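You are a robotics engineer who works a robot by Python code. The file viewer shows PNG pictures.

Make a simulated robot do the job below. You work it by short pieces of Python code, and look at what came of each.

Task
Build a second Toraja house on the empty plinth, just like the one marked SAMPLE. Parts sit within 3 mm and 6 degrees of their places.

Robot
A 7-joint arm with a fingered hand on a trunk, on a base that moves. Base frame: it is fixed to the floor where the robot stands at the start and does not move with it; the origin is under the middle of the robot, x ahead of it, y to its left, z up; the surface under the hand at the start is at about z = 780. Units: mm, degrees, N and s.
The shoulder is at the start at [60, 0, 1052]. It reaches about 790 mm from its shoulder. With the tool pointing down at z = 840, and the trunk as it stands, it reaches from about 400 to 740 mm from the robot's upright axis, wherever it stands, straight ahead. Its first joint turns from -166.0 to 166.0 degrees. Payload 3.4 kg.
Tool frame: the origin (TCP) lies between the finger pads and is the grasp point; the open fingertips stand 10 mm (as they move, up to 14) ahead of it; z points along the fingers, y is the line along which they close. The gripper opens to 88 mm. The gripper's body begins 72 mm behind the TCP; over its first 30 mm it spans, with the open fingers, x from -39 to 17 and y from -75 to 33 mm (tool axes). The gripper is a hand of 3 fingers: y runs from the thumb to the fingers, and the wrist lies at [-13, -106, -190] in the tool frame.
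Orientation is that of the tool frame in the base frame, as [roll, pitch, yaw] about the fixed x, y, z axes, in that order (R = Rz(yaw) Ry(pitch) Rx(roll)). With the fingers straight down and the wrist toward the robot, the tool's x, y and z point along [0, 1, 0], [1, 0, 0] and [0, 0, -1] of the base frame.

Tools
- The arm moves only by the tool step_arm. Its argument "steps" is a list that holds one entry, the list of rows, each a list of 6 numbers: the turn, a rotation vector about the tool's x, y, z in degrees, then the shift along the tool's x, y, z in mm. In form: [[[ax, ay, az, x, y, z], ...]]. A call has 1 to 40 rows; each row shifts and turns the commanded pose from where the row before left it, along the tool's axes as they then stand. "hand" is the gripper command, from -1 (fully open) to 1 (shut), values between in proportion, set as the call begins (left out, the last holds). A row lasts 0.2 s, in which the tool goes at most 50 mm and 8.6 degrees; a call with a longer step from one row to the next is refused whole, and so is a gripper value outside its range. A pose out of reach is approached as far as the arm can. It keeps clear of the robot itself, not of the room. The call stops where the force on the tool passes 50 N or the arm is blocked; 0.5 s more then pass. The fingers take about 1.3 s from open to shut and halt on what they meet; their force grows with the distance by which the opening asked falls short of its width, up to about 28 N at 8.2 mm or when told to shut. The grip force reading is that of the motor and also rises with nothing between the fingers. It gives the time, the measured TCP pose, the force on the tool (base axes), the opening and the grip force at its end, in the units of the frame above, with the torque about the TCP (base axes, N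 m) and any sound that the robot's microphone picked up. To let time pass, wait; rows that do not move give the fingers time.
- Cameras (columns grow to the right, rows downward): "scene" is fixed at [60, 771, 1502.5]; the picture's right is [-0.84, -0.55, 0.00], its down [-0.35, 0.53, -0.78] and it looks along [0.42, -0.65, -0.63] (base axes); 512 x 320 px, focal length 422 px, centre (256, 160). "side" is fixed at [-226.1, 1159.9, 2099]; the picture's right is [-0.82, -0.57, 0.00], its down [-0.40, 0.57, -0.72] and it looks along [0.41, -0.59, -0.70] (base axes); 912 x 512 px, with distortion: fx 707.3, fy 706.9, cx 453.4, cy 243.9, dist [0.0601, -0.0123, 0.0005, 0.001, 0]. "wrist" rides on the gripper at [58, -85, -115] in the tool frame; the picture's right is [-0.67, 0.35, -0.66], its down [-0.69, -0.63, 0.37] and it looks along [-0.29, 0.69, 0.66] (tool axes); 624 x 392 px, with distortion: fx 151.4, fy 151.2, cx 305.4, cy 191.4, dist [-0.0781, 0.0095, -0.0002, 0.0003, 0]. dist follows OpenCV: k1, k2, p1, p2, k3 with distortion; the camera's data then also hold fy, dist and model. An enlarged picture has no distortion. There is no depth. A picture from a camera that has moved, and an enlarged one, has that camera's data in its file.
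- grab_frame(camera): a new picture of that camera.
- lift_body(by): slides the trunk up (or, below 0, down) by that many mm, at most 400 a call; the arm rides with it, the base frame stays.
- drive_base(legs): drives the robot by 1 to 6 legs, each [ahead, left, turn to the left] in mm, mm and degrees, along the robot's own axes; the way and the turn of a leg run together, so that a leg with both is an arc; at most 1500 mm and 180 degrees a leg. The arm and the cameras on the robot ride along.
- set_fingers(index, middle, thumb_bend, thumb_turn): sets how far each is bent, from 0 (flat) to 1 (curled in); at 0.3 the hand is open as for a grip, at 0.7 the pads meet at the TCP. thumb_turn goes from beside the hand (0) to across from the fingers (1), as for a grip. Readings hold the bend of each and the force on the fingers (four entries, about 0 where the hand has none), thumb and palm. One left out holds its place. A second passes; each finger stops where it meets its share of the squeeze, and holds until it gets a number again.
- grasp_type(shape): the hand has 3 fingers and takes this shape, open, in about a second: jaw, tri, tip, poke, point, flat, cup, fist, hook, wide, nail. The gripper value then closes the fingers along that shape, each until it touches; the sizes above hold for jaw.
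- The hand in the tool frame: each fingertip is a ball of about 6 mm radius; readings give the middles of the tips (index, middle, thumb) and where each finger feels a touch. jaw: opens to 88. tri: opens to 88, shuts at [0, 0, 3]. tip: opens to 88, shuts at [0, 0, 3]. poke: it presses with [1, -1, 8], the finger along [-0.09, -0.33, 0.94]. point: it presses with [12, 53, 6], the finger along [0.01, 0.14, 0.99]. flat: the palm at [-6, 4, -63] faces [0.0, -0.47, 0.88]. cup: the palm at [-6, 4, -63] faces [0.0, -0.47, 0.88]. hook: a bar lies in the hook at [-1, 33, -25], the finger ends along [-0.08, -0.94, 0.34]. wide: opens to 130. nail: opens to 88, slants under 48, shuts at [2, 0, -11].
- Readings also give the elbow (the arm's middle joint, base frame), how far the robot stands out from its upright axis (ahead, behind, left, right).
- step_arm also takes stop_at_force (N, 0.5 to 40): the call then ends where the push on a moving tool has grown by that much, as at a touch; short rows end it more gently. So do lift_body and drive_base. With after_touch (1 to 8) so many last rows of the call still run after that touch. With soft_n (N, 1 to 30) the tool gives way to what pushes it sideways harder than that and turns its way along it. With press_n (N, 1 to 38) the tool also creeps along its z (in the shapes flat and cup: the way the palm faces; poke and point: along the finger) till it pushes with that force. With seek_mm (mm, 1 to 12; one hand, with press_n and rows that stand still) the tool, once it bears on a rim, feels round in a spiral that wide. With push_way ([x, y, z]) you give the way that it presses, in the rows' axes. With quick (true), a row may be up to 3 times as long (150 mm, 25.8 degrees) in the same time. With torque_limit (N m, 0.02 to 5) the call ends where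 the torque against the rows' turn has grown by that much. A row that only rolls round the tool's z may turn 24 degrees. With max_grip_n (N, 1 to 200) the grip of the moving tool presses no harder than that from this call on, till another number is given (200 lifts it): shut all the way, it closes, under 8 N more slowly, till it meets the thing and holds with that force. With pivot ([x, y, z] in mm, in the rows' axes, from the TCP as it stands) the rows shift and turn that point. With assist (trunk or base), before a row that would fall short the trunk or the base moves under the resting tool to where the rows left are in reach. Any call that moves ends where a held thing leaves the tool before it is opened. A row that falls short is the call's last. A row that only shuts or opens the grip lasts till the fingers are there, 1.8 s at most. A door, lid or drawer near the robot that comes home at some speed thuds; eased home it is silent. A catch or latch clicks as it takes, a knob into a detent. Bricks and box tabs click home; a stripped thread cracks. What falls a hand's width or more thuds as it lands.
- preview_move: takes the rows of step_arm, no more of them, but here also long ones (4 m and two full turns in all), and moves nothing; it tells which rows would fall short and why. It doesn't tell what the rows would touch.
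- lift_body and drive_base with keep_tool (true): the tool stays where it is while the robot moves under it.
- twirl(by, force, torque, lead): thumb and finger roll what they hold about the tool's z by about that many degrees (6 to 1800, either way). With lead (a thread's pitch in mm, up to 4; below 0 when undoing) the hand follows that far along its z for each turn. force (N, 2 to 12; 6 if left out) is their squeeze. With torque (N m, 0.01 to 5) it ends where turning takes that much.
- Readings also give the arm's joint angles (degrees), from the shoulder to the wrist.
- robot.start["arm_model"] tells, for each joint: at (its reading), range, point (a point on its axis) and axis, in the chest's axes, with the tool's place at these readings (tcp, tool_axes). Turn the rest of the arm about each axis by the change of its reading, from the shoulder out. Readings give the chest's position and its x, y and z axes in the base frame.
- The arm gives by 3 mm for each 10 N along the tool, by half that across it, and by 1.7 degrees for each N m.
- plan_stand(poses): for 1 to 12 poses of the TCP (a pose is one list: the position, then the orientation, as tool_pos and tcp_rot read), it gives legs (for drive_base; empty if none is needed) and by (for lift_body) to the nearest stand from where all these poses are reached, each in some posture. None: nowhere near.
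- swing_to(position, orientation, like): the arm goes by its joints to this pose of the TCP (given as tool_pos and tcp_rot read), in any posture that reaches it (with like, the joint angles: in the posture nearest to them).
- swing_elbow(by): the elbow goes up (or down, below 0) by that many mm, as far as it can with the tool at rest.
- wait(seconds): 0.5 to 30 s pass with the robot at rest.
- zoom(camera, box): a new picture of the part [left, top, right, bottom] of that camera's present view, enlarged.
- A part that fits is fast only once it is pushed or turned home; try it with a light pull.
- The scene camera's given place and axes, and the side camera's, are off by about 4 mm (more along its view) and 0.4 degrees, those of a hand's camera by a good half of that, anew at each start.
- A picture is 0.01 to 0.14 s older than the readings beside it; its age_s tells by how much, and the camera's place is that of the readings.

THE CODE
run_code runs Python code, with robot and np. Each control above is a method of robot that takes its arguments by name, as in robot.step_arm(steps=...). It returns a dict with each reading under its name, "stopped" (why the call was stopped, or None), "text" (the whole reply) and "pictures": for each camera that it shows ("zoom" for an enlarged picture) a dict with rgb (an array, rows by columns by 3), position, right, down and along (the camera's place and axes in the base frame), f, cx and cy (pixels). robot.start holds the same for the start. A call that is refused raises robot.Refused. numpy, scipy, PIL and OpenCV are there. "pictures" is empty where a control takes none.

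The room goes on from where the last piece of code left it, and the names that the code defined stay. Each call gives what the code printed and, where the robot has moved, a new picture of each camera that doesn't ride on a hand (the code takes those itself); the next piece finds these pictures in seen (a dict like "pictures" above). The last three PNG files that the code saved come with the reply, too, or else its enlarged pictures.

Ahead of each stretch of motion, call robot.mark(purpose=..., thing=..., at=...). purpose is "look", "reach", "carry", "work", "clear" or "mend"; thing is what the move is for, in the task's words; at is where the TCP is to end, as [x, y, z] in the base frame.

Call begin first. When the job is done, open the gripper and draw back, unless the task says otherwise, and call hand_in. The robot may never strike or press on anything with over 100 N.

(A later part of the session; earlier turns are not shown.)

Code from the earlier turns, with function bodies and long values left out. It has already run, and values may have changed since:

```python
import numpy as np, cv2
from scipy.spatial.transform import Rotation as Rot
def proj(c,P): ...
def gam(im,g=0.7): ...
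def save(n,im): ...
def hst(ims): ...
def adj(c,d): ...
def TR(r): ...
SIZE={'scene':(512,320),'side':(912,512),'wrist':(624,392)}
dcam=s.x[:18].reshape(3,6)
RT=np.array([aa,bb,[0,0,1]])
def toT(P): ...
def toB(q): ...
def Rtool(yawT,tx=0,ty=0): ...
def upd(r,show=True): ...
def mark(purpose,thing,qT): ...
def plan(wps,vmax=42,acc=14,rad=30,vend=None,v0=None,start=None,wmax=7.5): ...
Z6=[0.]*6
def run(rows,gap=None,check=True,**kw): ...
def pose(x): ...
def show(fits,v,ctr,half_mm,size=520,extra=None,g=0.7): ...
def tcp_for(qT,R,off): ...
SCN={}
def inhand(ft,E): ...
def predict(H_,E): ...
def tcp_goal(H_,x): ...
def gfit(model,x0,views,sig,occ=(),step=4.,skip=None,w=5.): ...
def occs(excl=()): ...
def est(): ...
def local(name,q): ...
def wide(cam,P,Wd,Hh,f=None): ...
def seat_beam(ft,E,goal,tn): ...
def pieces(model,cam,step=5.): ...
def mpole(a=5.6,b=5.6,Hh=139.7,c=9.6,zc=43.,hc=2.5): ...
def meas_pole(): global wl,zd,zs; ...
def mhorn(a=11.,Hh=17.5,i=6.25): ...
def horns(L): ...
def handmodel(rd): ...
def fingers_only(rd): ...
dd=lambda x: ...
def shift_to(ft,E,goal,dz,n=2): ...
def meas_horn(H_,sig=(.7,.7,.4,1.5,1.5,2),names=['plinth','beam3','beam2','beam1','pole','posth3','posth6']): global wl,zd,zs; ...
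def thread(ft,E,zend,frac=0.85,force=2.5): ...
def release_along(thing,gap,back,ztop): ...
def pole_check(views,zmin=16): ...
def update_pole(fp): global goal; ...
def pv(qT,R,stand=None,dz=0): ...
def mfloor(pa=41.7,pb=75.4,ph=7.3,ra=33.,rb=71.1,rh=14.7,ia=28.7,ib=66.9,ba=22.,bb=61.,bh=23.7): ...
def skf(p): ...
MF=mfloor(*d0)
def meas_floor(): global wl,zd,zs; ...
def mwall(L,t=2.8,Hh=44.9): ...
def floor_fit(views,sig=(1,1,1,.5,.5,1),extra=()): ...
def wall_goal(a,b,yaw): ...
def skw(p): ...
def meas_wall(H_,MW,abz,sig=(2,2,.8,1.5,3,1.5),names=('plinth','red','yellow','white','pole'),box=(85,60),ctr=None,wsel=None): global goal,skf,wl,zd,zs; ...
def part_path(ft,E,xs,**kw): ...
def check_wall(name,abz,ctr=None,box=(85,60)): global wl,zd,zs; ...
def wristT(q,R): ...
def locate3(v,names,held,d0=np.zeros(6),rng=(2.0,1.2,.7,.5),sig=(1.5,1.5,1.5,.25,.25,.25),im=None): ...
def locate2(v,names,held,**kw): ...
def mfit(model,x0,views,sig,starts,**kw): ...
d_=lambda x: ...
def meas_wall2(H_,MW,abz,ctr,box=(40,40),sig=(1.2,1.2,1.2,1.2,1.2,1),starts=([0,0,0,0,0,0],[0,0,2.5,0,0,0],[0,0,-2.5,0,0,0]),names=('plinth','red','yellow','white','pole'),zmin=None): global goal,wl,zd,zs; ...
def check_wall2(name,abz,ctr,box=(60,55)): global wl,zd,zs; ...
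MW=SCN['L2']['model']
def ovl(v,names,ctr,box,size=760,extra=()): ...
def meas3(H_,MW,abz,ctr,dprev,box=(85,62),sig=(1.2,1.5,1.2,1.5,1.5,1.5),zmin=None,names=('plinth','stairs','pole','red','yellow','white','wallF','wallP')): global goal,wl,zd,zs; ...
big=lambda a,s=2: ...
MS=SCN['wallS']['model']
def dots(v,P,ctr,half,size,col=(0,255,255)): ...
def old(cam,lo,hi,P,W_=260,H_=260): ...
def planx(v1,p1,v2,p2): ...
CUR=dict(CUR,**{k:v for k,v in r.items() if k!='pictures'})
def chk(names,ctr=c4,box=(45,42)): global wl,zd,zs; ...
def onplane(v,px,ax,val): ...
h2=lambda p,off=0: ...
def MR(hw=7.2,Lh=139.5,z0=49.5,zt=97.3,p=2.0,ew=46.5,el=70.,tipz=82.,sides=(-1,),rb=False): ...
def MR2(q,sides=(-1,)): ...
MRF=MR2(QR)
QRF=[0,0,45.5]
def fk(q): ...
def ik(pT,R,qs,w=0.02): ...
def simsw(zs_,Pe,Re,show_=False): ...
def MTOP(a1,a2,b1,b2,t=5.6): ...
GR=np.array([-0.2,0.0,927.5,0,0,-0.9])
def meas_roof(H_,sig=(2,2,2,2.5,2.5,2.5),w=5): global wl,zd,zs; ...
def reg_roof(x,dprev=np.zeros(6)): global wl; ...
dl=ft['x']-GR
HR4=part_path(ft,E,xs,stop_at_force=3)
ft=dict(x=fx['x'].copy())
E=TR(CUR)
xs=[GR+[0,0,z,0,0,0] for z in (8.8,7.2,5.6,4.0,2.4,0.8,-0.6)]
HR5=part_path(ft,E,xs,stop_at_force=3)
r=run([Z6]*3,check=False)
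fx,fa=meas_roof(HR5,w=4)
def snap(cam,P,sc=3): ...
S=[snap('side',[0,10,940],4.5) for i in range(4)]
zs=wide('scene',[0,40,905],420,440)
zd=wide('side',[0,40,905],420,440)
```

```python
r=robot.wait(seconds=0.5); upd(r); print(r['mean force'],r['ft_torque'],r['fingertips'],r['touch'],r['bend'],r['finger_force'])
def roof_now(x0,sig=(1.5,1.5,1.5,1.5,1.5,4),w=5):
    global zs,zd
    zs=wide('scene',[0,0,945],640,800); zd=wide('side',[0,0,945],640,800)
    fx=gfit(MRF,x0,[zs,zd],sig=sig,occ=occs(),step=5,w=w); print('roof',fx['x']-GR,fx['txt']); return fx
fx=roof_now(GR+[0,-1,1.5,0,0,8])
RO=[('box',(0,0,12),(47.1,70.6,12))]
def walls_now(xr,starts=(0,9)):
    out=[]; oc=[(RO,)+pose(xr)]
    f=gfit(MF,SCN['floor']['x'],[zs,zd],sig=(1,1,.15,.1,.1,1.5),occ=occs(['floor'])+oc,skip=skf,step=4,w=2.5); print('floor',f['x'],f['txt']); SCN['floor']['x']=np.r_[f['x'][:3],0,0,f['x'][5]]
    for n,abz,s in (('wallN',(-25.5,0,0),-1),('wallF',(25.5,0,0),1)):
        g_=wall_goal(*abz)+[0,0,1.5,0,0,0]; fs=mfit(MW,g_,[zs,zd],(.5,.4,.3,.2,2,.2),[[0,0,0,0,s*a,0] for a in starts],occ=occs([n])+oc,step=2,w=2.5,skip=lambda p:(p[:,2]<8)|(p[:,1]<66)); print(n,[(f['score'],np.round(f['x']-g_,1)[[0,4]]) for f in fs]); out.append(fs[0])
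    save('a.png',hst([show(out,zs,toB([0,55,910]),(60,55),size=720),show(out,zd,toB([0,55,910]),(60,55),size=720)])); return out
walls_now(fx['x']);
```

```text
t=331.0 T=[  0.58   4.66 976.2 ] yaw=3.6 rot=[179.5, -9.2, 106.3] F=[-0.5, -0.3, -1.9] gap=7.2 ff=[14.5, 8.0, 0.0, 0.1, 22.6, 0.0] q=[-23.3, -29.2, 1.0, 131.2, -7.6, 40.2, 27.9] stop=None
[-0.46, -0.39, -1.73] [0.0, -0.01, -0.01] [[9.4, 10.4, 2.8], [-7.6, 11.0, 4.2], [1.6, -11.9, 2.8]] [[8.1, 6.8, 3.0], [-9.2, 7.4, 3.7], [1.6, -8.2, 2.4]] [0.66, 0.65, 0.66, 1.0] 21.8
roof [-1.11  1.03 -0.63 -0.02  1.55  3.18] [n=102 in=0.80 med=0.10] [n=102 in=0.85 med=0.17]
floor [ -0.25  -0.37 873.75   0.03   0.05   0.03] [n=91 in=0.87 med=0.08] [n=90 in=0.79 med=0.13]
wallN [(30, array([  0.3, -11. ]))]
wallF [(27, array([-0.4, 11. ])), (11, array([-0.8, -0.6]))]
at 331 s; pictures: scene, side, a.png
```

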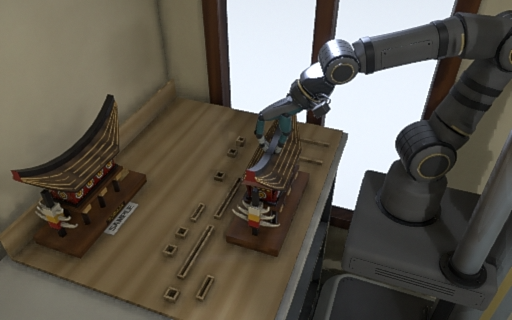

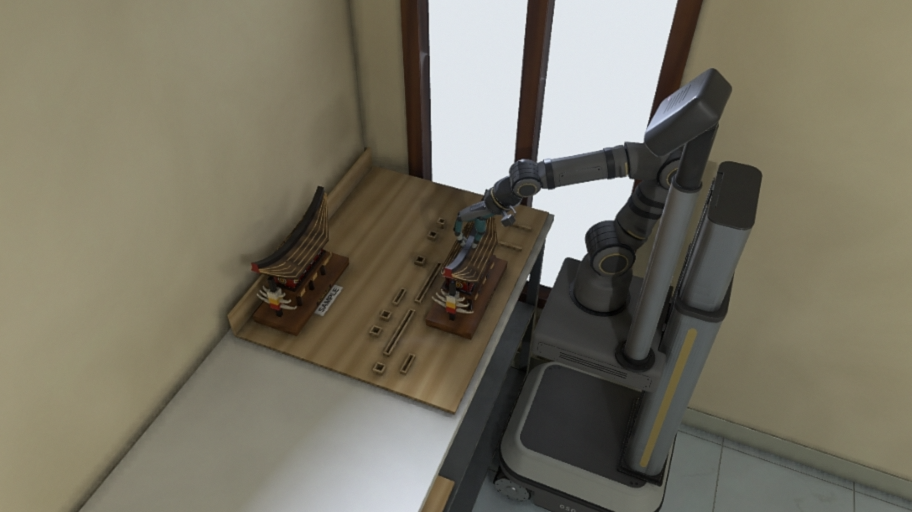

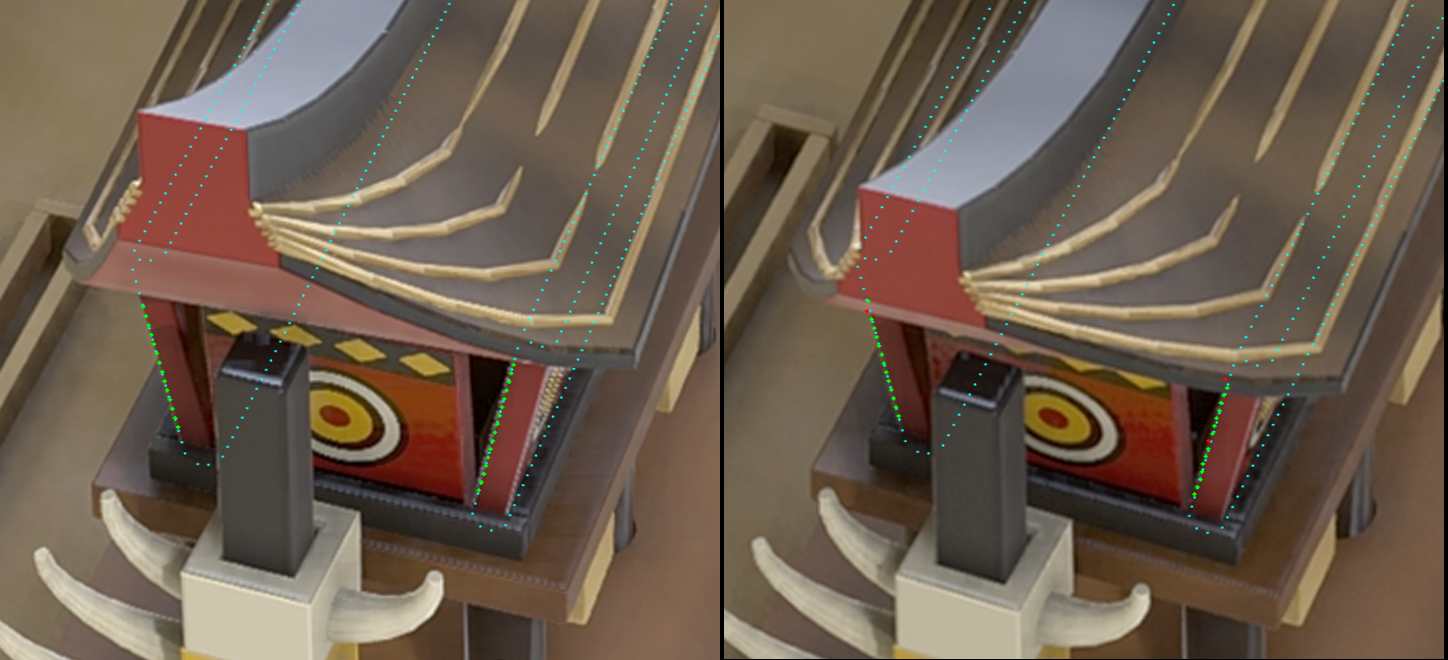

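```python
q0=np.array(CUR['joint angles']); E=TR(CUR); p=toT(E[0]); RP=Rtool(0,0,75)
path=[(p+[0,0,30],E[1]),(np.array([-62,-25,1005.]),Rtool(2,0,20)),(np.array([-85,-85,965.]),Rtool(0,0,50)),(np.array([-62,-115,925.]),Rtool(0,0,70)),(np.array([0,-112,917.]),RP),(np.array([0,-65,905.]),RP)]
qq=q0.copy()
for P_,R_ in path:
    qq,e=ik(P_,R_,qq); _,_,pts=fk(qq); print(np.round(P_),np.round(qq),'err %.1f'%e,'elbow',np.round(pts[3]),'wrist',np.round(pts[5]))
rows=plan(path,start=E,rad=[15,30,30,25,15]); print(len(rows),robot.preview_move(steps=[rows])['text'][:500])
```

```text
[   1.    5. 1006.] [-24. -30.   1. 126.  -7.  46.  27.] err 0.0 elbow [-389. -174. 1192.] wrist [-104.  -45. 1191.]
[ -62.  -25. 1005.] [-26. -50.  -7. 139.  -1.  49.  25.] err 0.0 elbow [-455. -217. 1143.] wrist [-165. -105. 1179.]
[-85. -85. 965.] [-30. -62. -47. 147.   8.  51.   2.] err 17.6 elbow [-474. -266. 1093.] wrist [-161. -251. 1098.]
[ -62. -115.  925.] [-42. -70. -84. 147.   7.  45. -15.] err 11.2 elbow [-455. -324. 1043.] wrist [-149. -312.  980.]
[   0. -112.  917.] [-58. -74. -91. 143.   8.  32. -16.] err 0.0 elbow [-404. -364. 1021.] wrist [-106. -299.  954.]
[  0. -65. 905.] [-64. -75. -93. 147.  10.  23. -18.] err 4.0 elbow [-377. -376. 1016.] wrist [ -99. -256.  942.]
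14 would fall short: row 6, 7, 8, 9, 10 (row 6: joint 4 at its end (1 is at the shoulder); short by 20.0 mm and 7.0 degrees; the last pose is in reach with the trunk moved by -100.0 mm; with assist the robot looks for a place from which the rows are in reach)
fingertips at the last pose, as now bent (base frame): [[432.0, 117.0, 908.0], [433.0, 113.0, 895.0], [410.0, 111.0, 904.0]]
at 331 s; pictures: scene, side
```

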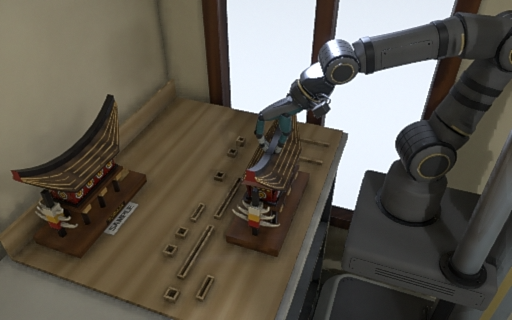

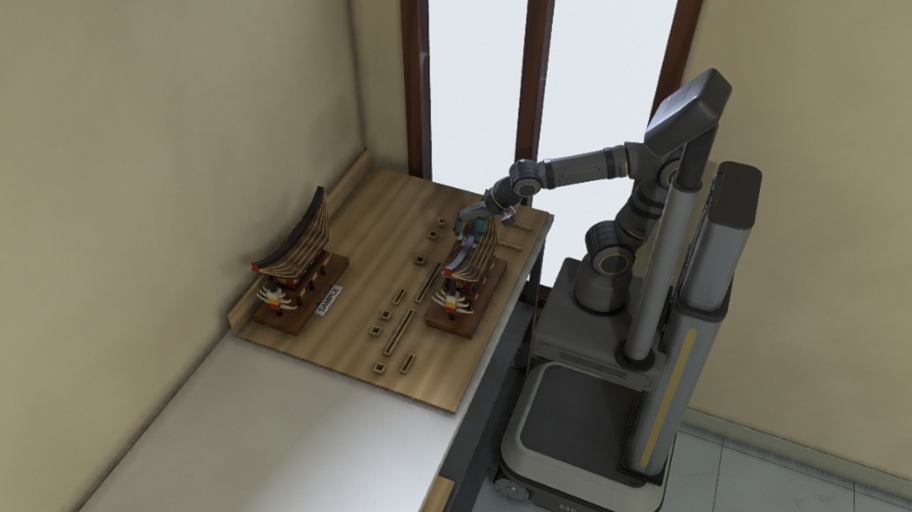

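```python
GR[5]=0.0; goal=GR.copy(); ft=dict(x=fx['x'].copy()); ft['x'][1:3]=GR[1:3]+[0.8,0.6]; E=TR(CUR); mark('carry','roof',toT(E[0])-[0,0,2])
xs=[GR+[-0.5,0.6,0.2,0,0.7,1.0],GR+[0,0.4,-0.6,0,0,0],GR+[0,0.4,-1.8,0,0,0]]
HR6=part_path(ft,E,xs,stop_at_force=2.5)
E=est(); p=toT(E[0]); mark('clear','roof',p+[0,0,38])
r=run([Z6]+plan([(p+[0,0,38],E[1])],start=E,vend=10),gap=32)
fx=roof_now(GR+[0,0,0.3,0,0,1]); walls_now(fx['x'],starts=(0,11));
```

```text
t=332.3 T=[  0.65   4.54 975.6 ] yaw=1.4 rot=[177.9, -9.2, 104.4] F=[0.0, 0.4, -2.5] gap=7.7 ff=[14.1, 8.2, 0.0, 0.1, 22.4, 0.0] q=[-21.2, -30.3, 3.8, 132.6, -9.4, 38.8, 31.8] stop=stopped in row 3: the force on the tool changed by as much as was asked; the commanded pose now lies on the row's line, as far along as the tool got
part z above goal ~ 0.0
t=334.7 T=[  -0.72    3.92 1015.2 ] yaw=1.4 rot=[177.9, -9.2, 104.4] F=[0.3, -0.1, 0.7] gap=33.2 ff=[0.0, 0.0, 0.0, 0.1, 0.0, 0.0] q=[-21.7, -30.8, 3.3, 125.9, -8.4, 45.9, 30.2] stop=None
roof [ 1.92  1.03 -1.43 -0.01 -0.82 -3.36] [n=116 in=0.93 med=0.06] [n=108 in=0.81 med=0.11]
floor [ -1.85  -0.11 873.77   0.05   0.01  -1.57] [n=108 in=0.78 med=0.11] [n=110 in=0.75 med=0.12]
wallN [(20, array([0., 5.])), (20, array([ 1.5, -8.8]))]
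wallF [(31, array([ 0.9, 11.2])), (14, array([-1. ,  0.8]))]
at 335 s; pictures: scene, side, a.png
```

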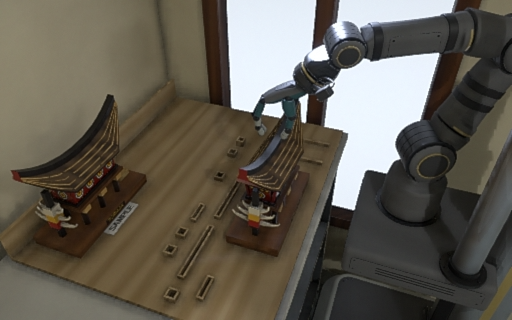

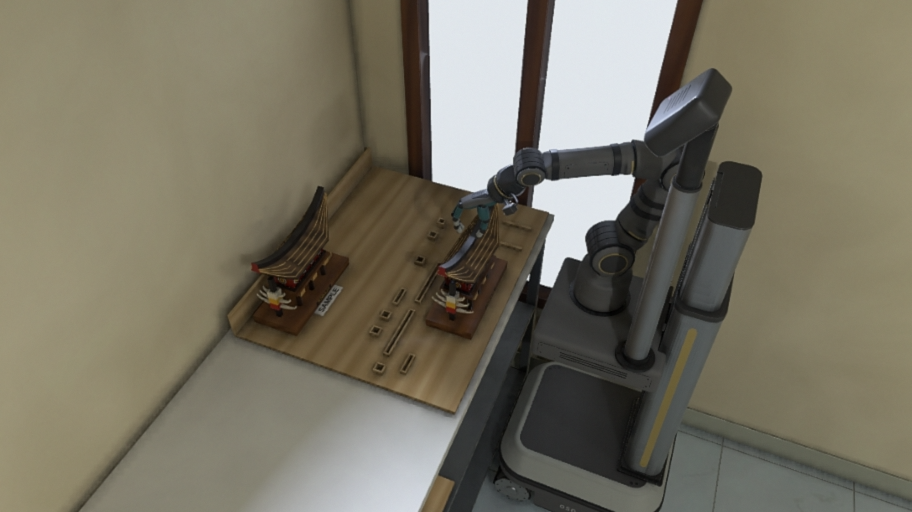

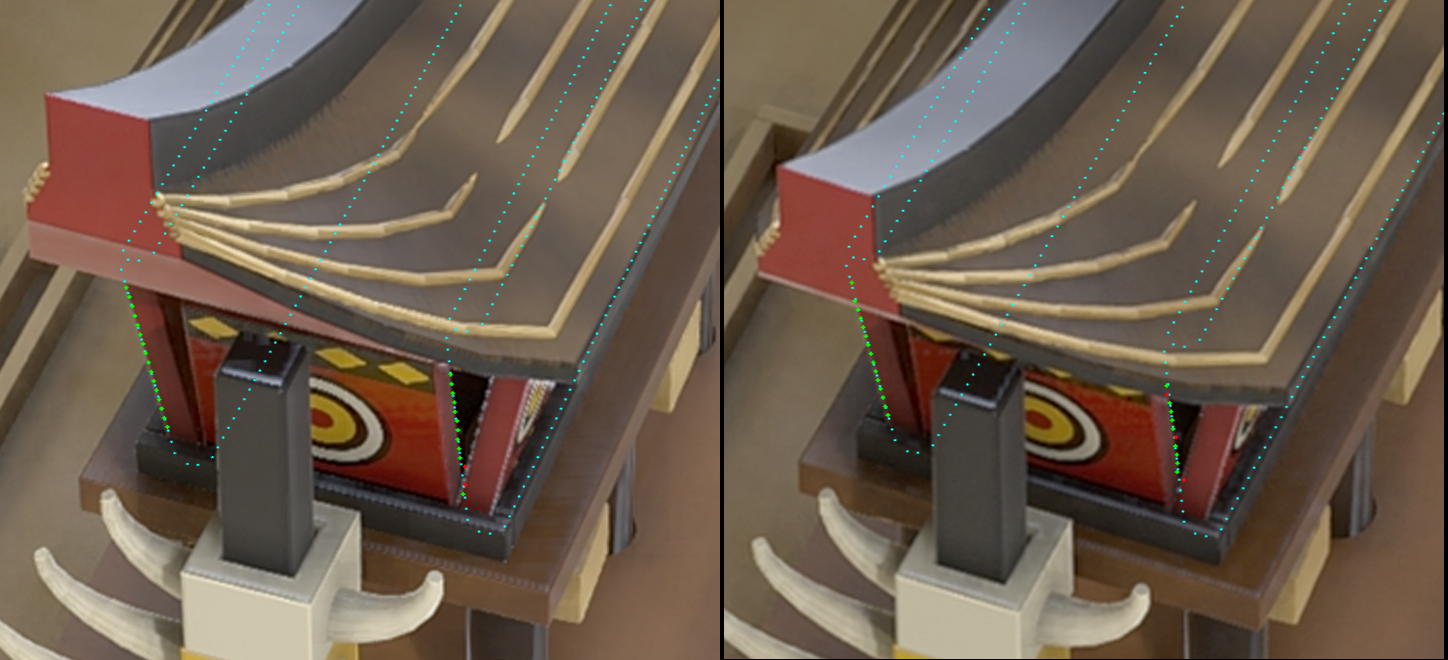

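```python
fx=gfit(MRF,fx['x']+[0,1.5,1.4,0,0,0],[zs,zd],sig=(1.5,1.5,.15,1,1,2),occ=occs(),step=5,w=2); print('roof',fx['x']-GR,fx['txt']); oc=[(RO,)+pose(fx['x'])]
fs=mfit(MF,np.array([0,0,873.85,0,0,-1.5]),[zs,zd],(1,1,.15,.1,.1,1),[[0,0,0,0,0,0],[0,0,0,0,0,-1],[1,0,0,0,0,0],[0,0,0,0,0,1]],occ=occs(['floor'])+oc,skip=skf,step=4,w=2)
for f in fs: print(f['score'],f['x'],f['txt'])
SCN['floor']['x']=np.r_[fs[0]['x'][:3],0,0,fs[0]['x'][5]]
g_=wall_goal(0,64.3,-90)+[0,0,1.5,0,0,0]
fp=mfit(MS,g_,[zs,zd],(1,.4,.3,2,1,.3),[[0,0,0,-a,0,0] for a in (0,4,8,11)],occ=occs(['wallP','wallN','wallF'])+oc,step=2,w=2,skip=lambda p:p[:,2]<8)
for f in fp: print(f['score'],f['x']-g_,f['txt'])
save('a.png',hst([show([fs[0],fp[0]],zs,toB([0,30,900]),(70,75),size=760),show([fs[0],fp[0]],zd,toB([0,30,900]),(70,75),size=760)]))
```

```text
roof [ 1.58  2.42 -0.2   0.01 -0.95 -3.36] [n=116 in=0.91 med=0.07] [n=110 in=0.77 med=0.12]
166 [ -1.88  -0.01 873.85   0.06   0.03  -1.57] [n=110 in=0.76 med=0.11] [n=109 in=0.75 med=0.12]
165 [ -1.88  -0.01 873.86   0.06   0.02  -1.57] [n=110 in=0.75 med=0.11] [n=110 in=0.75 med=0.12]
152 [  0.39  -0.22 873.78   0.01   0.02  -1.48] [n=94 in=0.81 med=0.10] [n=97 in=0.78 med=0.16]
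151 [  0.39  -0.22 873.78   0.01   0.03  -1.48] [n=93 in=0.82 med=0.10] [n=97 in=0.77 med=0.16]
73 [ 1.3   0.47 -0.01 -8.58  1.42  0.32] [n=43 in=0.81 med=0.06] [n=46 in=0.83 med=0.08]
71 [ 1.51  0.15  0.13 -9.53  0.83  0.25] [n=48 in=0.77 med=0.10] [n=48 in=0.71 med=0.11]
70 [ 1.55  0.03  0.2  -9.72  0.8   0.26] [n=48 in=0.77 med=0.10] [n=48 in=0.69 med=0.10]
10 [ 0.32 -0.04  0.    3.33 -2.47 -0.06] [n=12 in=0.42 med=0.43] [n=13 in=0.38 med=0.33]
at 335 s; pictures: a.png
```

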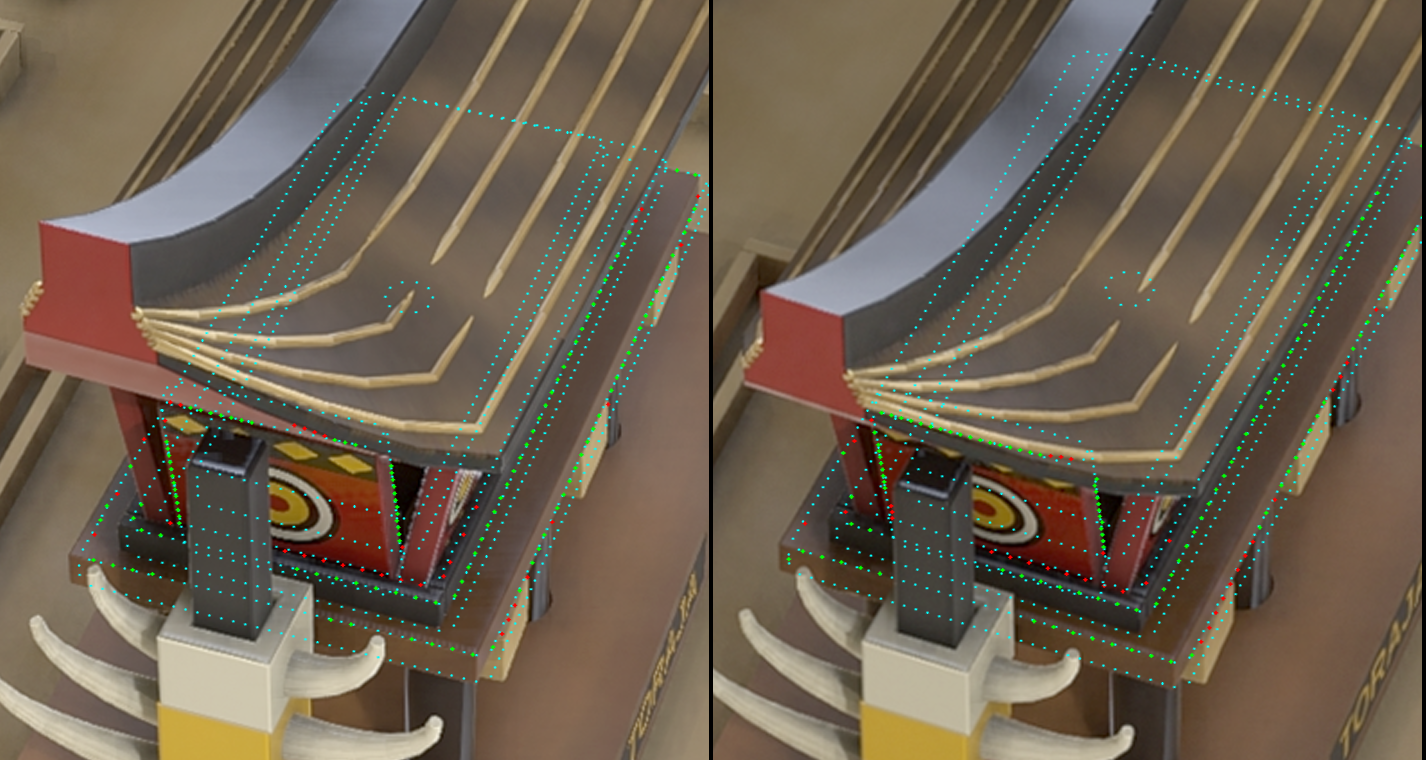

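```python
SCN['floor']['x']=np.array([0.39,-0.22,873.8,0,0,-1.48]); XR=fx['x'].copy()
v=wide('side',[200,-60,795],900,900,f=2800)
aa,bb=np.meshgrid(np.arange(360,60,-0.5),np.arange(200,-330,-0.5),indexing='ij'); Pg=np.stack([aa,bb,np.full_like(aa,800.)],-1).reshape(-1,3)
PB=np.array([toB([0,0,0])])+Pg@RT; print(np.abs(PB[1000]-toB(Pg[1000])).max())
q_=proj(v,PB).reshape(aa.shape+(2,)).astype(np.float32); im=gam(cv2.remap(v['rgb'],q_[...,0],q_[...,1],cv2.INTER_LINEAR)).copy()
px=lambda a,b:(int((200-b)*2),int((360-a)*2))
SD=np.array([222,-40.]); cv2.rectangle(im,px(SD[0]+47,SD[1]+71),px(SD[0]-47,SD[1]-71),(0,255,0),1); cv2.line(im,px(SD[0],SD[1]+140),px(SD[0],SD[1]-140),(0,255,255),1)
save('a.png',im)
```

```text
0.0
at 335 s; pictures: a.png
```

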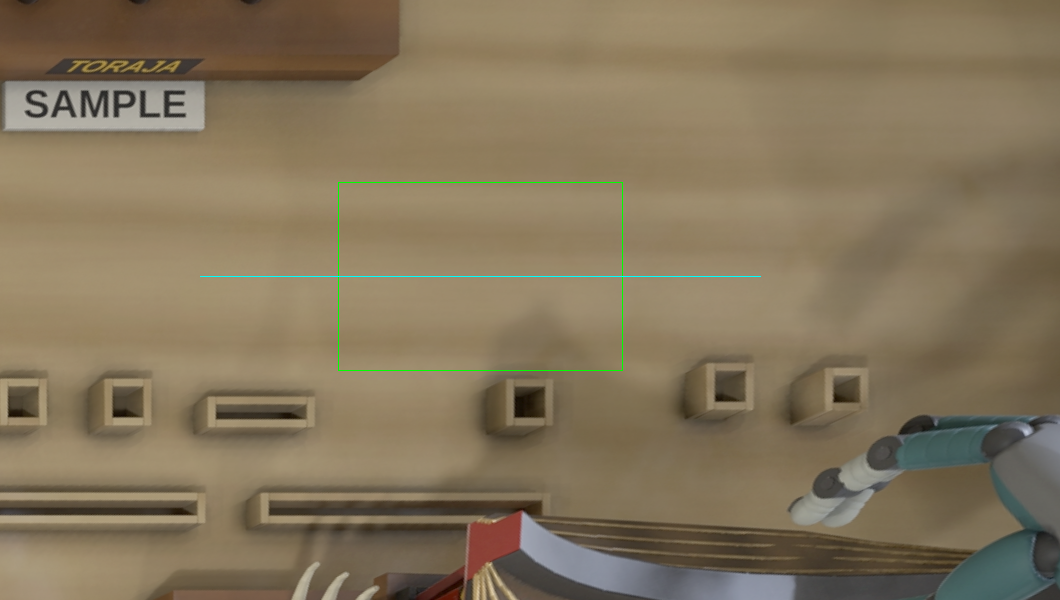

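```python
SCN['roof']=dict(x=XR.copy(),model=MRF); R=Rtool(XR[5]); ORF=(0,-0.5,2.8); g=tcp_for(local('roof',QRF),R,ORF); mark('mend','roof',g); print(g)
E=TR(CUR); r=run(plan([(g+[0,0,20],R),(g+[0,0,10],R)],start=E,rad=8,vmax=14,acc=7))
r=run(plan([(g,R)],start=TR(CUR),vmax=4,acc=3,v0=3,vend=2.5),stop_at_force=2.0)
r=run([Z6],gap=11.0,max_grip_n=200); print(r['fingertips'],r.get('touch'),r['finger_force'],r['bend'],r.get('mean force'))
fx=roof_now(XR,sig=(1.5,1.5,.3,1,1,3),w=4)
```

```text
[  1.12   2.38 975.59]
t=336.0 T=[  2.03   2.9  983.8 ] yaw=-3.8 rot=[180.0, -0.3, 98.8] F=[0.1, -0.8, -0.5] gap=33.2 ff=[0.0, 0.0, 0.0, 0.0, 0.1, 0.0] q=[-15.7, -25.7, 13.8, 125.7, -17.6, 49.0, 41.6] stop=None
t=337.2 T=[  0.4    1.11 976.1 ] yaw=-3.2 rot=[-179.9, 0.5, 99.4] F=[-0.3, 0.1, -0.5] gap=33.2 ff=[0.0, 0.1, 0.0, 0.1, 0.1, 0.0] q=[-15.6, -25.6, 14.1, 126.9, -18.0, 48.0, 41.6] stop=None
t=338.6 T=[  0.49   1.09 976.  ] yaw=-3.2 rot=[-179.9, 0.5, 99.4] F=[1.0, 0.8, 0.2] gap=13.2 ff=[9.6, 4.0, 0.0, 0.0, 13.5, 0.0] q=[-15.6, -25.6, 14.1, 126.9, -18.1, 48.0, 41.7] stop=None
[[4.9, 12.1, 2.8], [-8.4, 13.2, 3.1], [-0.1, -11.1, 2.3]] [[4.9, 8.3, 3.3], [-9.2, 9.1, 2.3], [-0.4, -7.5, 2.0]] 12.7 [0.65, 0.65, 0.64, 1.0] [0.09, 0.05, 0.24]
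roof [ 1.84  1.76 -0.49  0.   -0.78 -1.77] [n=100 in=0.92 med=0.07] [n=102 in=0.83 med=0.09]
at 339 s; pictures: scene, side, 3214_zoom.png, 3215_zoom.png, 3216_zoom.png
```

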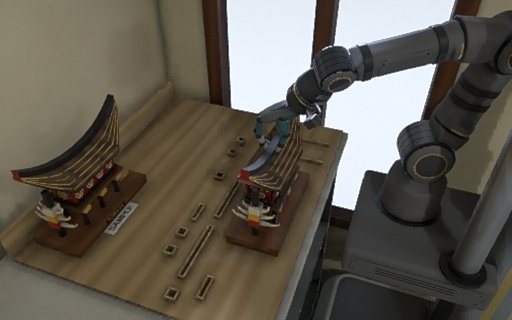

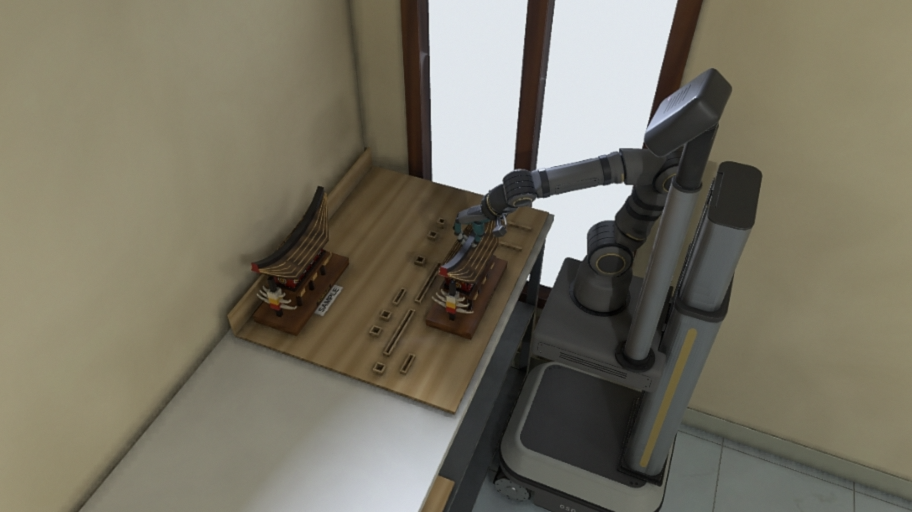

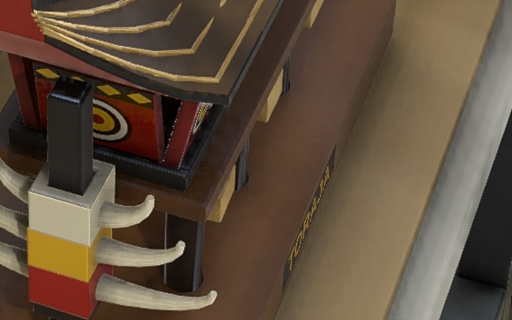

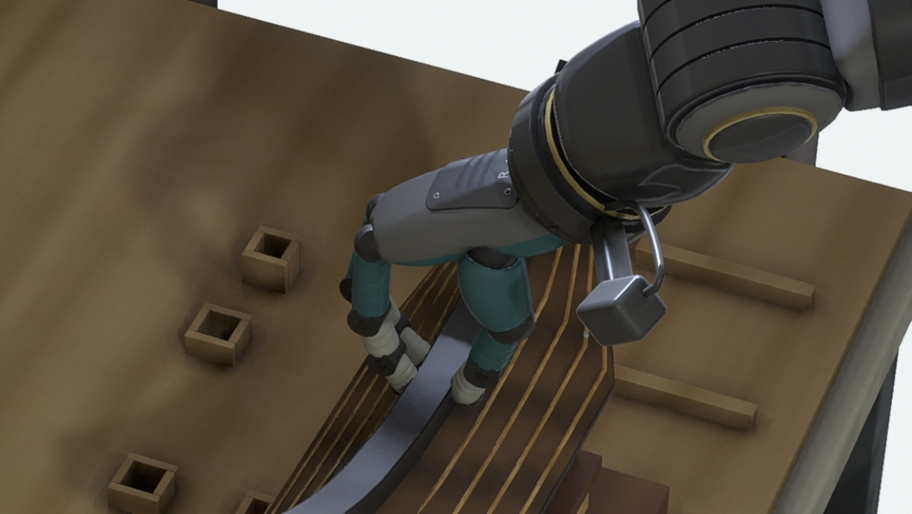

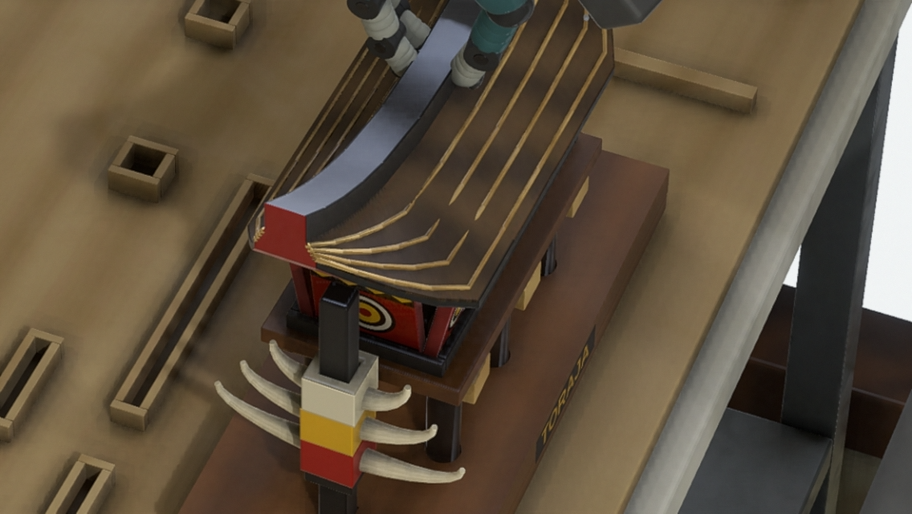

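```python
E=TR(CUR); p=toT(E[0]); HR=inhand(fx,E); ROOF=SCN.pop('roof'); XD=np.array([232,-40,800.5,0,0,-1.]); mark('mend','roof',tcp_goal(HR,XD)[0])
r=run(plan([(p+[0,0,24],E[1])],start=E,vmax=9,acc=4,v0=3,vend=5)); print(r['fingertips'],r['finger_force'],r['bend'])
def inh(H0,w=5):
    global zs,zd
    x0=predict(H0,TR(CUR)); zs=wide('scene',x0[:3]+[0,0,35],640,760); zd=wide('side',x0[:3]+[0,0,35],640,760)
    f=gfit(MRF,x0,[zs,zd],sig=(1.5,1.5,.7,2.5,2.5,4),occ=occs(),step=5,w=w); print('roof',f['x'],'minus predicted',f['x']-x0,f['txt'])
    save('a.png',hst([show([f],zs,toB(x0[:3]+[0,0,25]),(110,140),size=520),show([f],zd,toB(x0[:3]+[0,0,25]),(110,140),size=520)])); return f
f1=inh(HR)
```

```text
t=340.1 T=[   0.42    1.21 1000.8 ] yaw=-3.2 rot=[-179.8, 0.4, 99.4] F=[-0.3, 0.0, -2.5] gap=12.6 ff=[5.5, 1.8, 0.0, 0.0, 7.3, 0.0] q=[-16.0, -25.8, 13.3, 122.6, -17.0, 52.3, 39.4] stop=None
[[4.9, 12.1, 2.8], [-10.0, 13.2, 3.0], [-0.7, -13.0, 2.2]] 6.7 [0.65, 0.64, 0.65, 1.0]
roof [ -0.61  -0.23 952.13  -1.1    0.65  -2.66] minus predicted [-2.09 -2.2   0.33 -1.2   1.33 -0.89] [n=102 in=0.84 med=0.11] [n=104 in=0.91 med=0.11]
at 340 s; pictures: scene, side, a.png
```

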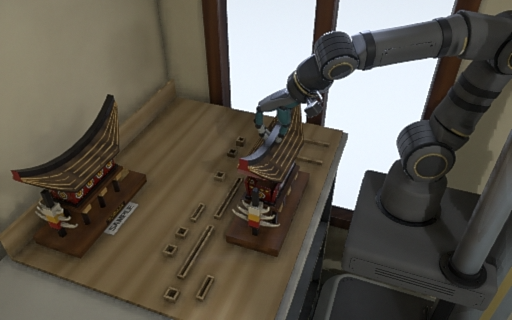

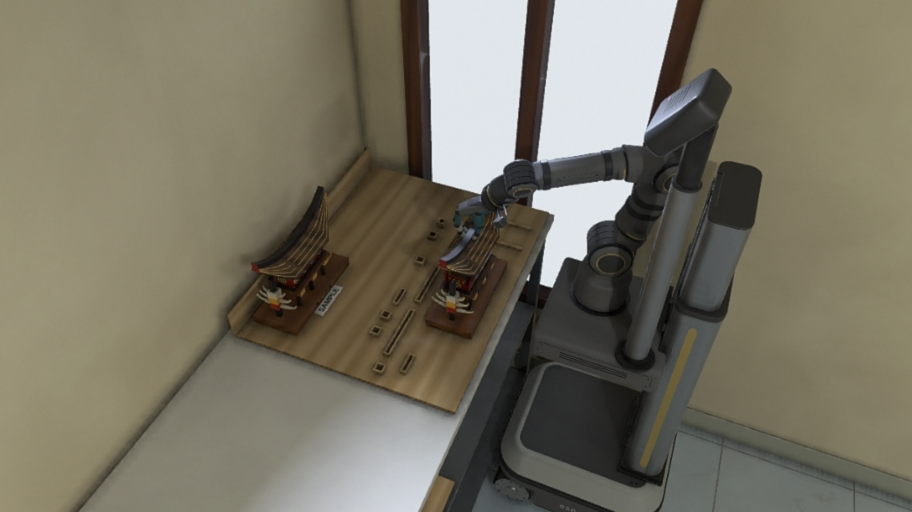

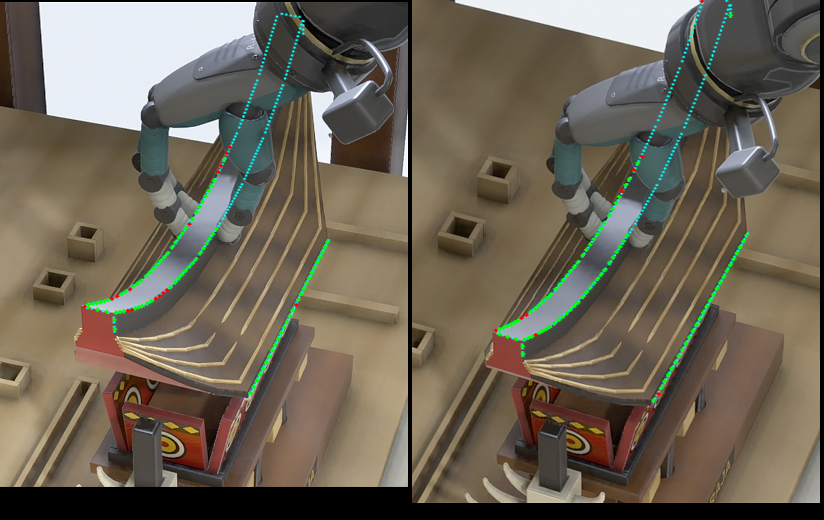

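```python
H1=inhand(f1,TR(CUR)); r=robot.wait(seconds=1.0); upd(r); print(r['fingertips'],r['finger_force'],r['bend'],r['mean force'])
f2=inh(H1)
```

```text
t=341.1 T=[   0.42    1.21 1000.6 ] yaw=-3.2 rot=[-179.8, 0.3, 99.4] F=[0.0, -0.1, -1.7] gap=12.4 ff=[6.0, 2.3, 0.1, 0.0, 8.3, 0.0] q=[-16.0, -25.8, 13.3, 122.6, -17.0, 52.3, 39.4] stop=None
[[5.5, 12.5, 3.6], [-9.4, 13.2, 3.5], [-0.7, -13.0, 2.2]] 6.8 [0.64, 0.64, 0.65, 1.0] [0.2, 0.04, -1.95]
roof [ -1.17   0.67 951.82  -0.42   1.75  -1.19] minus predicted [-0.57  0.81 -0.1   0.57  1.11  1.47] [n=102 in=0.86 med=0.12] [n=104 in=0.84 med=0.12]
at 341 s; pictures: scene, side, a.png
```

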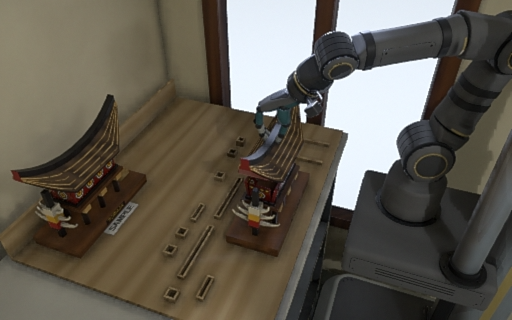

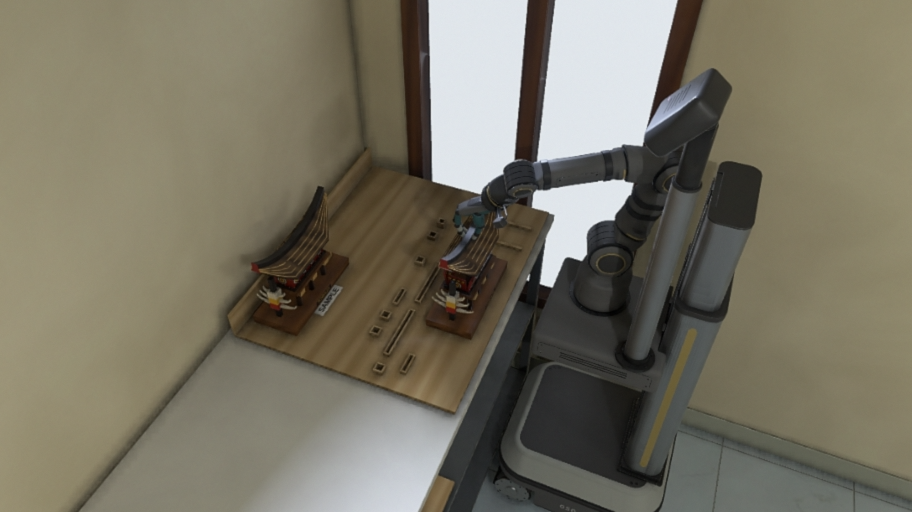

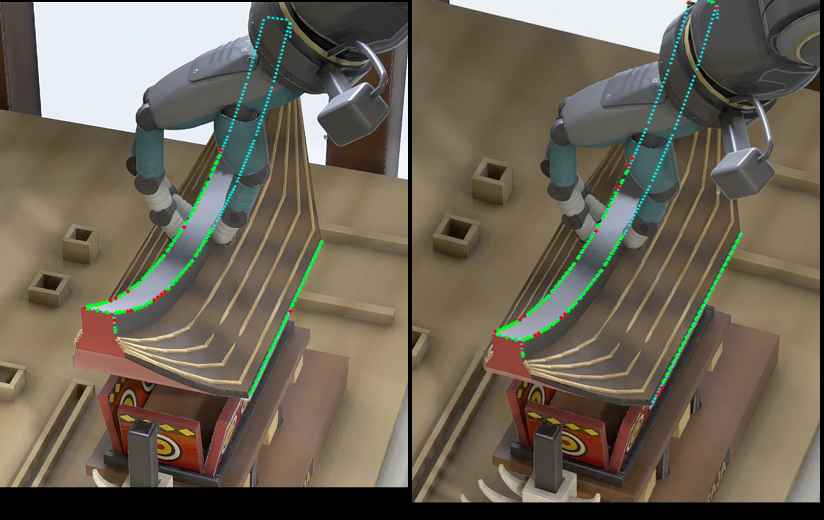

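```python
E=TR(CUR); p=toT(E[0]); H2=inhand(f2,E); gq,gR=tcp_goal(H2,XD+[0,0,9,0,0,0])
rows=plan([(np.array([gq[0],gq[1],p[2]+4]),gR),(gq,gR)],start=E,rad=85,vmax=28,acc=7,v0=4,vend=3)
Pp,Rr=E
for row in rows:
    Pp=Pp+Rr@np.array(row[3:]); Rr=Rr@Rot.from_rotvec(row[:3],degrees=True).as_matrix(); c=toT(Pp+Rr@H2[0]); assert c[2]>945 or c[0]>125,c
r=run(rows); print(r['fingertips'],r['finger_force'],r['stopped']); f3=inh(H2)
```

```text
t=345.3 T=[234.33 -38.37 859.2 ] yaw=-2.8 rot=[178.6, -0.3, 99.9] F=[0.7, 1.0, 0.4] gap=11.8 ff=[0.0, 0.0, 0.1, 0.0, 0.0, 0.0] q=[-11.2, 25.3, 0.6, 94.0, -21.5, 24.7, 31.1] stop=stopped in row 16: the held thing left the tool; the commanded pose is now the measured one
[[5.5, 12.5, 3.6], [-9.5, 12.6, 2.4], [-0.7, -13.0, 2.2]] 0.2 stopped in row 16: the held thing left the tool; the commanded pose is now the measured one
roof [234.75 -37.78 809.19  -3.6    8.64  -2.76] minus predicted [ 0.62  0.7  -1.21 -3.68  8.52 -2.08] [n=82 in=0.40 med=0.33] [n=87 in=0.52 med=0.29]
at 345 s; pictures: scene, side, a.png
```

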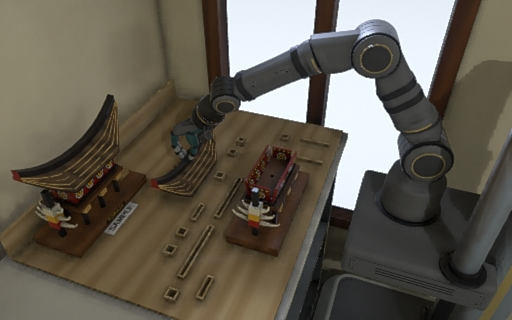

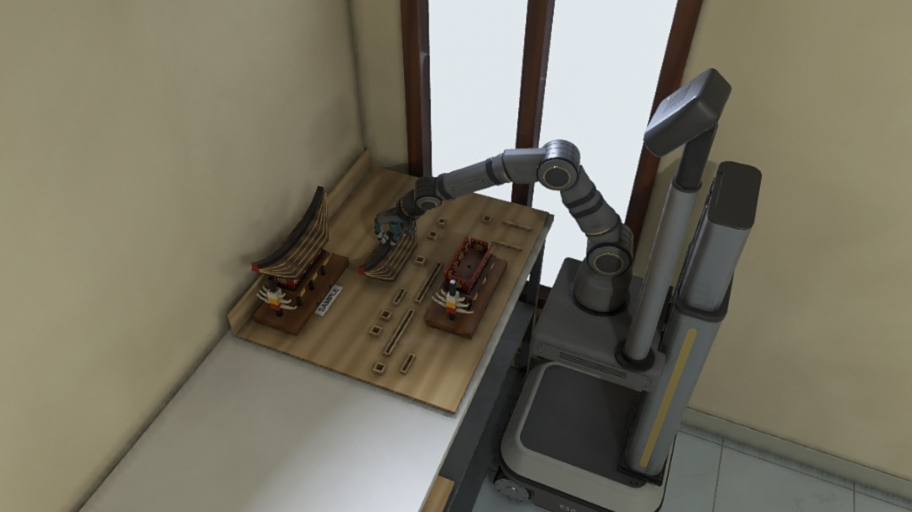

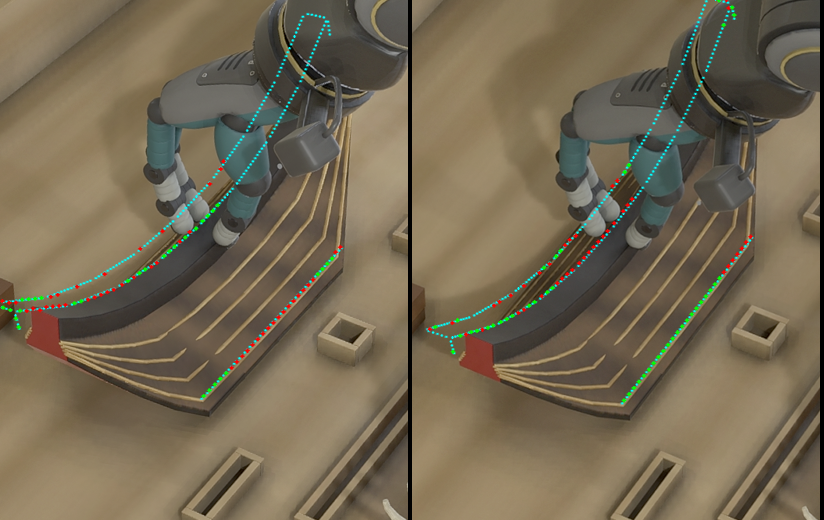

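```python
print(len(rows),[l for l in CUR['text'].split('\n') if 'sound' in l or 'stop' in l or 'heard' in l])
fs=mfit(MRF,np.array([230,-38,800.5,0,0,-1.]),[zs,zd],(3,3,.3,.3,.3,3),[[0,0,0,0,0,0],[0,0,0,0,0,3],[-3,0,0,0,0,0],[0,0,0,0,0,-3]],occ=occs(),step=5,w=6)
for f in fs: print(f['score'],f['x'],f['txt'])
SCN['roof']=dict(x=fs[0]['x'].copy(),model=MRF); im0=show([fs[0]],zs,toB([230,-38,830]),(110,120),size=560)
def house(starts=(0,10),draw=True):
    global zs,zd
    zs=wide('scene',[0,0,900],560,560); zd=wide('side',[0,0,900],560,560); W={}
    fs=mfit(MF,SCN['floor']['x'],[zs,zd],(.7,.7,.15,.1,.1,1),[[0,0,0,0,0,0],[0,0,0,0,0,1],[0,0,0,0,0,-1]],occ=occs(['floor']),skip=skf,step=4,w=1.5); f=fs[0]; print('floor',f['x'],f['txt']); SCN['floor']['x']=np.r_[f['x'][:3],0,0,f['x'][5]]
    for n,abz,ax,s in (('wallN',(-25.5,0,0),4,-1),('wallF',(25.5,0,0),4,1),('wallP',(0,64.3,-90),3,-1),('wallS',(0,-64.3,90),3,1)):
        g_=wall_goal(*abz)+[0,0,1.5,0,0,0]; sg=(.4,.4,.3,.2,2.5,.2) if ax==4 else (1,.3,.3,2.5,.4,.3)
        fs=mfit(SCN[n]['model'],g_,[zs,zd],sg,[np.eye(6)[ax]*s*a for a in starts],occ=[handmodel(CUR)]+[(SCN[m]['model'],)+pose(SCN[m]['x']) for m in ('floor','pole','white')],step=3,w=2.5,skip=lambda p:p[:,2]<40)
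        print(n,[(f['score'],np.round(f['x']-g_,1)) for f in fs[:2]]); SCN[n]['x']=fs[0]['x']; W[n]=fs[0]
    return hst([show(list(W.values()),zs,toB([0,0,905]),(62,72),size=560),show(list(W.values()),zd,toB([0,0,905]),(62,72),size=560)])
save('a.png',hst([im0,house()]))
```

```text
16 ['stopped in row 16: the held thing left the tool; the commanded pose is now the measured one']
159 [233.16 -37.06 801.37  -0.12  -0.29  -0.18] [n=94 in=0.84 med=0.13] [n=98 in=0.82 med=0.16]
159 [233.17 -37.02 801.37  -0.11  -0.28  -0.17] [n=94 in=0.84 med=0.13] [n=98 in=0.82 med=0.17]
159 [233.17 -36.82 801.38  -0.06  -0.31  -0.16] [n=95 in=0.84 med=0.13] [n=96 in=0.82 med=0.15]
158 [233.18 -36.62 801.37  -0.    -0.27  -0.1 ] [n=94 in=0.83 med=0.12] [n=96 in=0.83 med=0.16]
floor [  0.39  -0.03 873.64   0.22   0.12  -1.6 ] [n=151 in=0.81 med=0.14] [n=152 in=0.68 med=0.24]
wallN [(171, array([  0.3,  -0.2,   0.3,  -0.1, -10.9,   0.1])), (103, array([-0.1,  0.2, -0.1,  0.1, -3. ,  0.1]))]
wallF [(119, array([1.5, 0.4, 0. , 0.2, 7.6, 0. ])), (96, array([ 0. ,  0.3, -0.2, -0.1,  1.5, -0. ]))]
wallP [(52, array([ -0.2,   0. ,   0.3, -11.2,   0. ,   0.2])), (35, array([ 1.8, -0. ,  0.1, -3.7, -0.2, -0.5]))]
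wallS [(61, array([-0.5, -0.6,  0.6, -2. ,  0.1,  0.2])), (33, array([ 0.8,  0.1,  0.3,  6.7,  0.1, -0. ]))]
at 345 s; pictures: a.png
```

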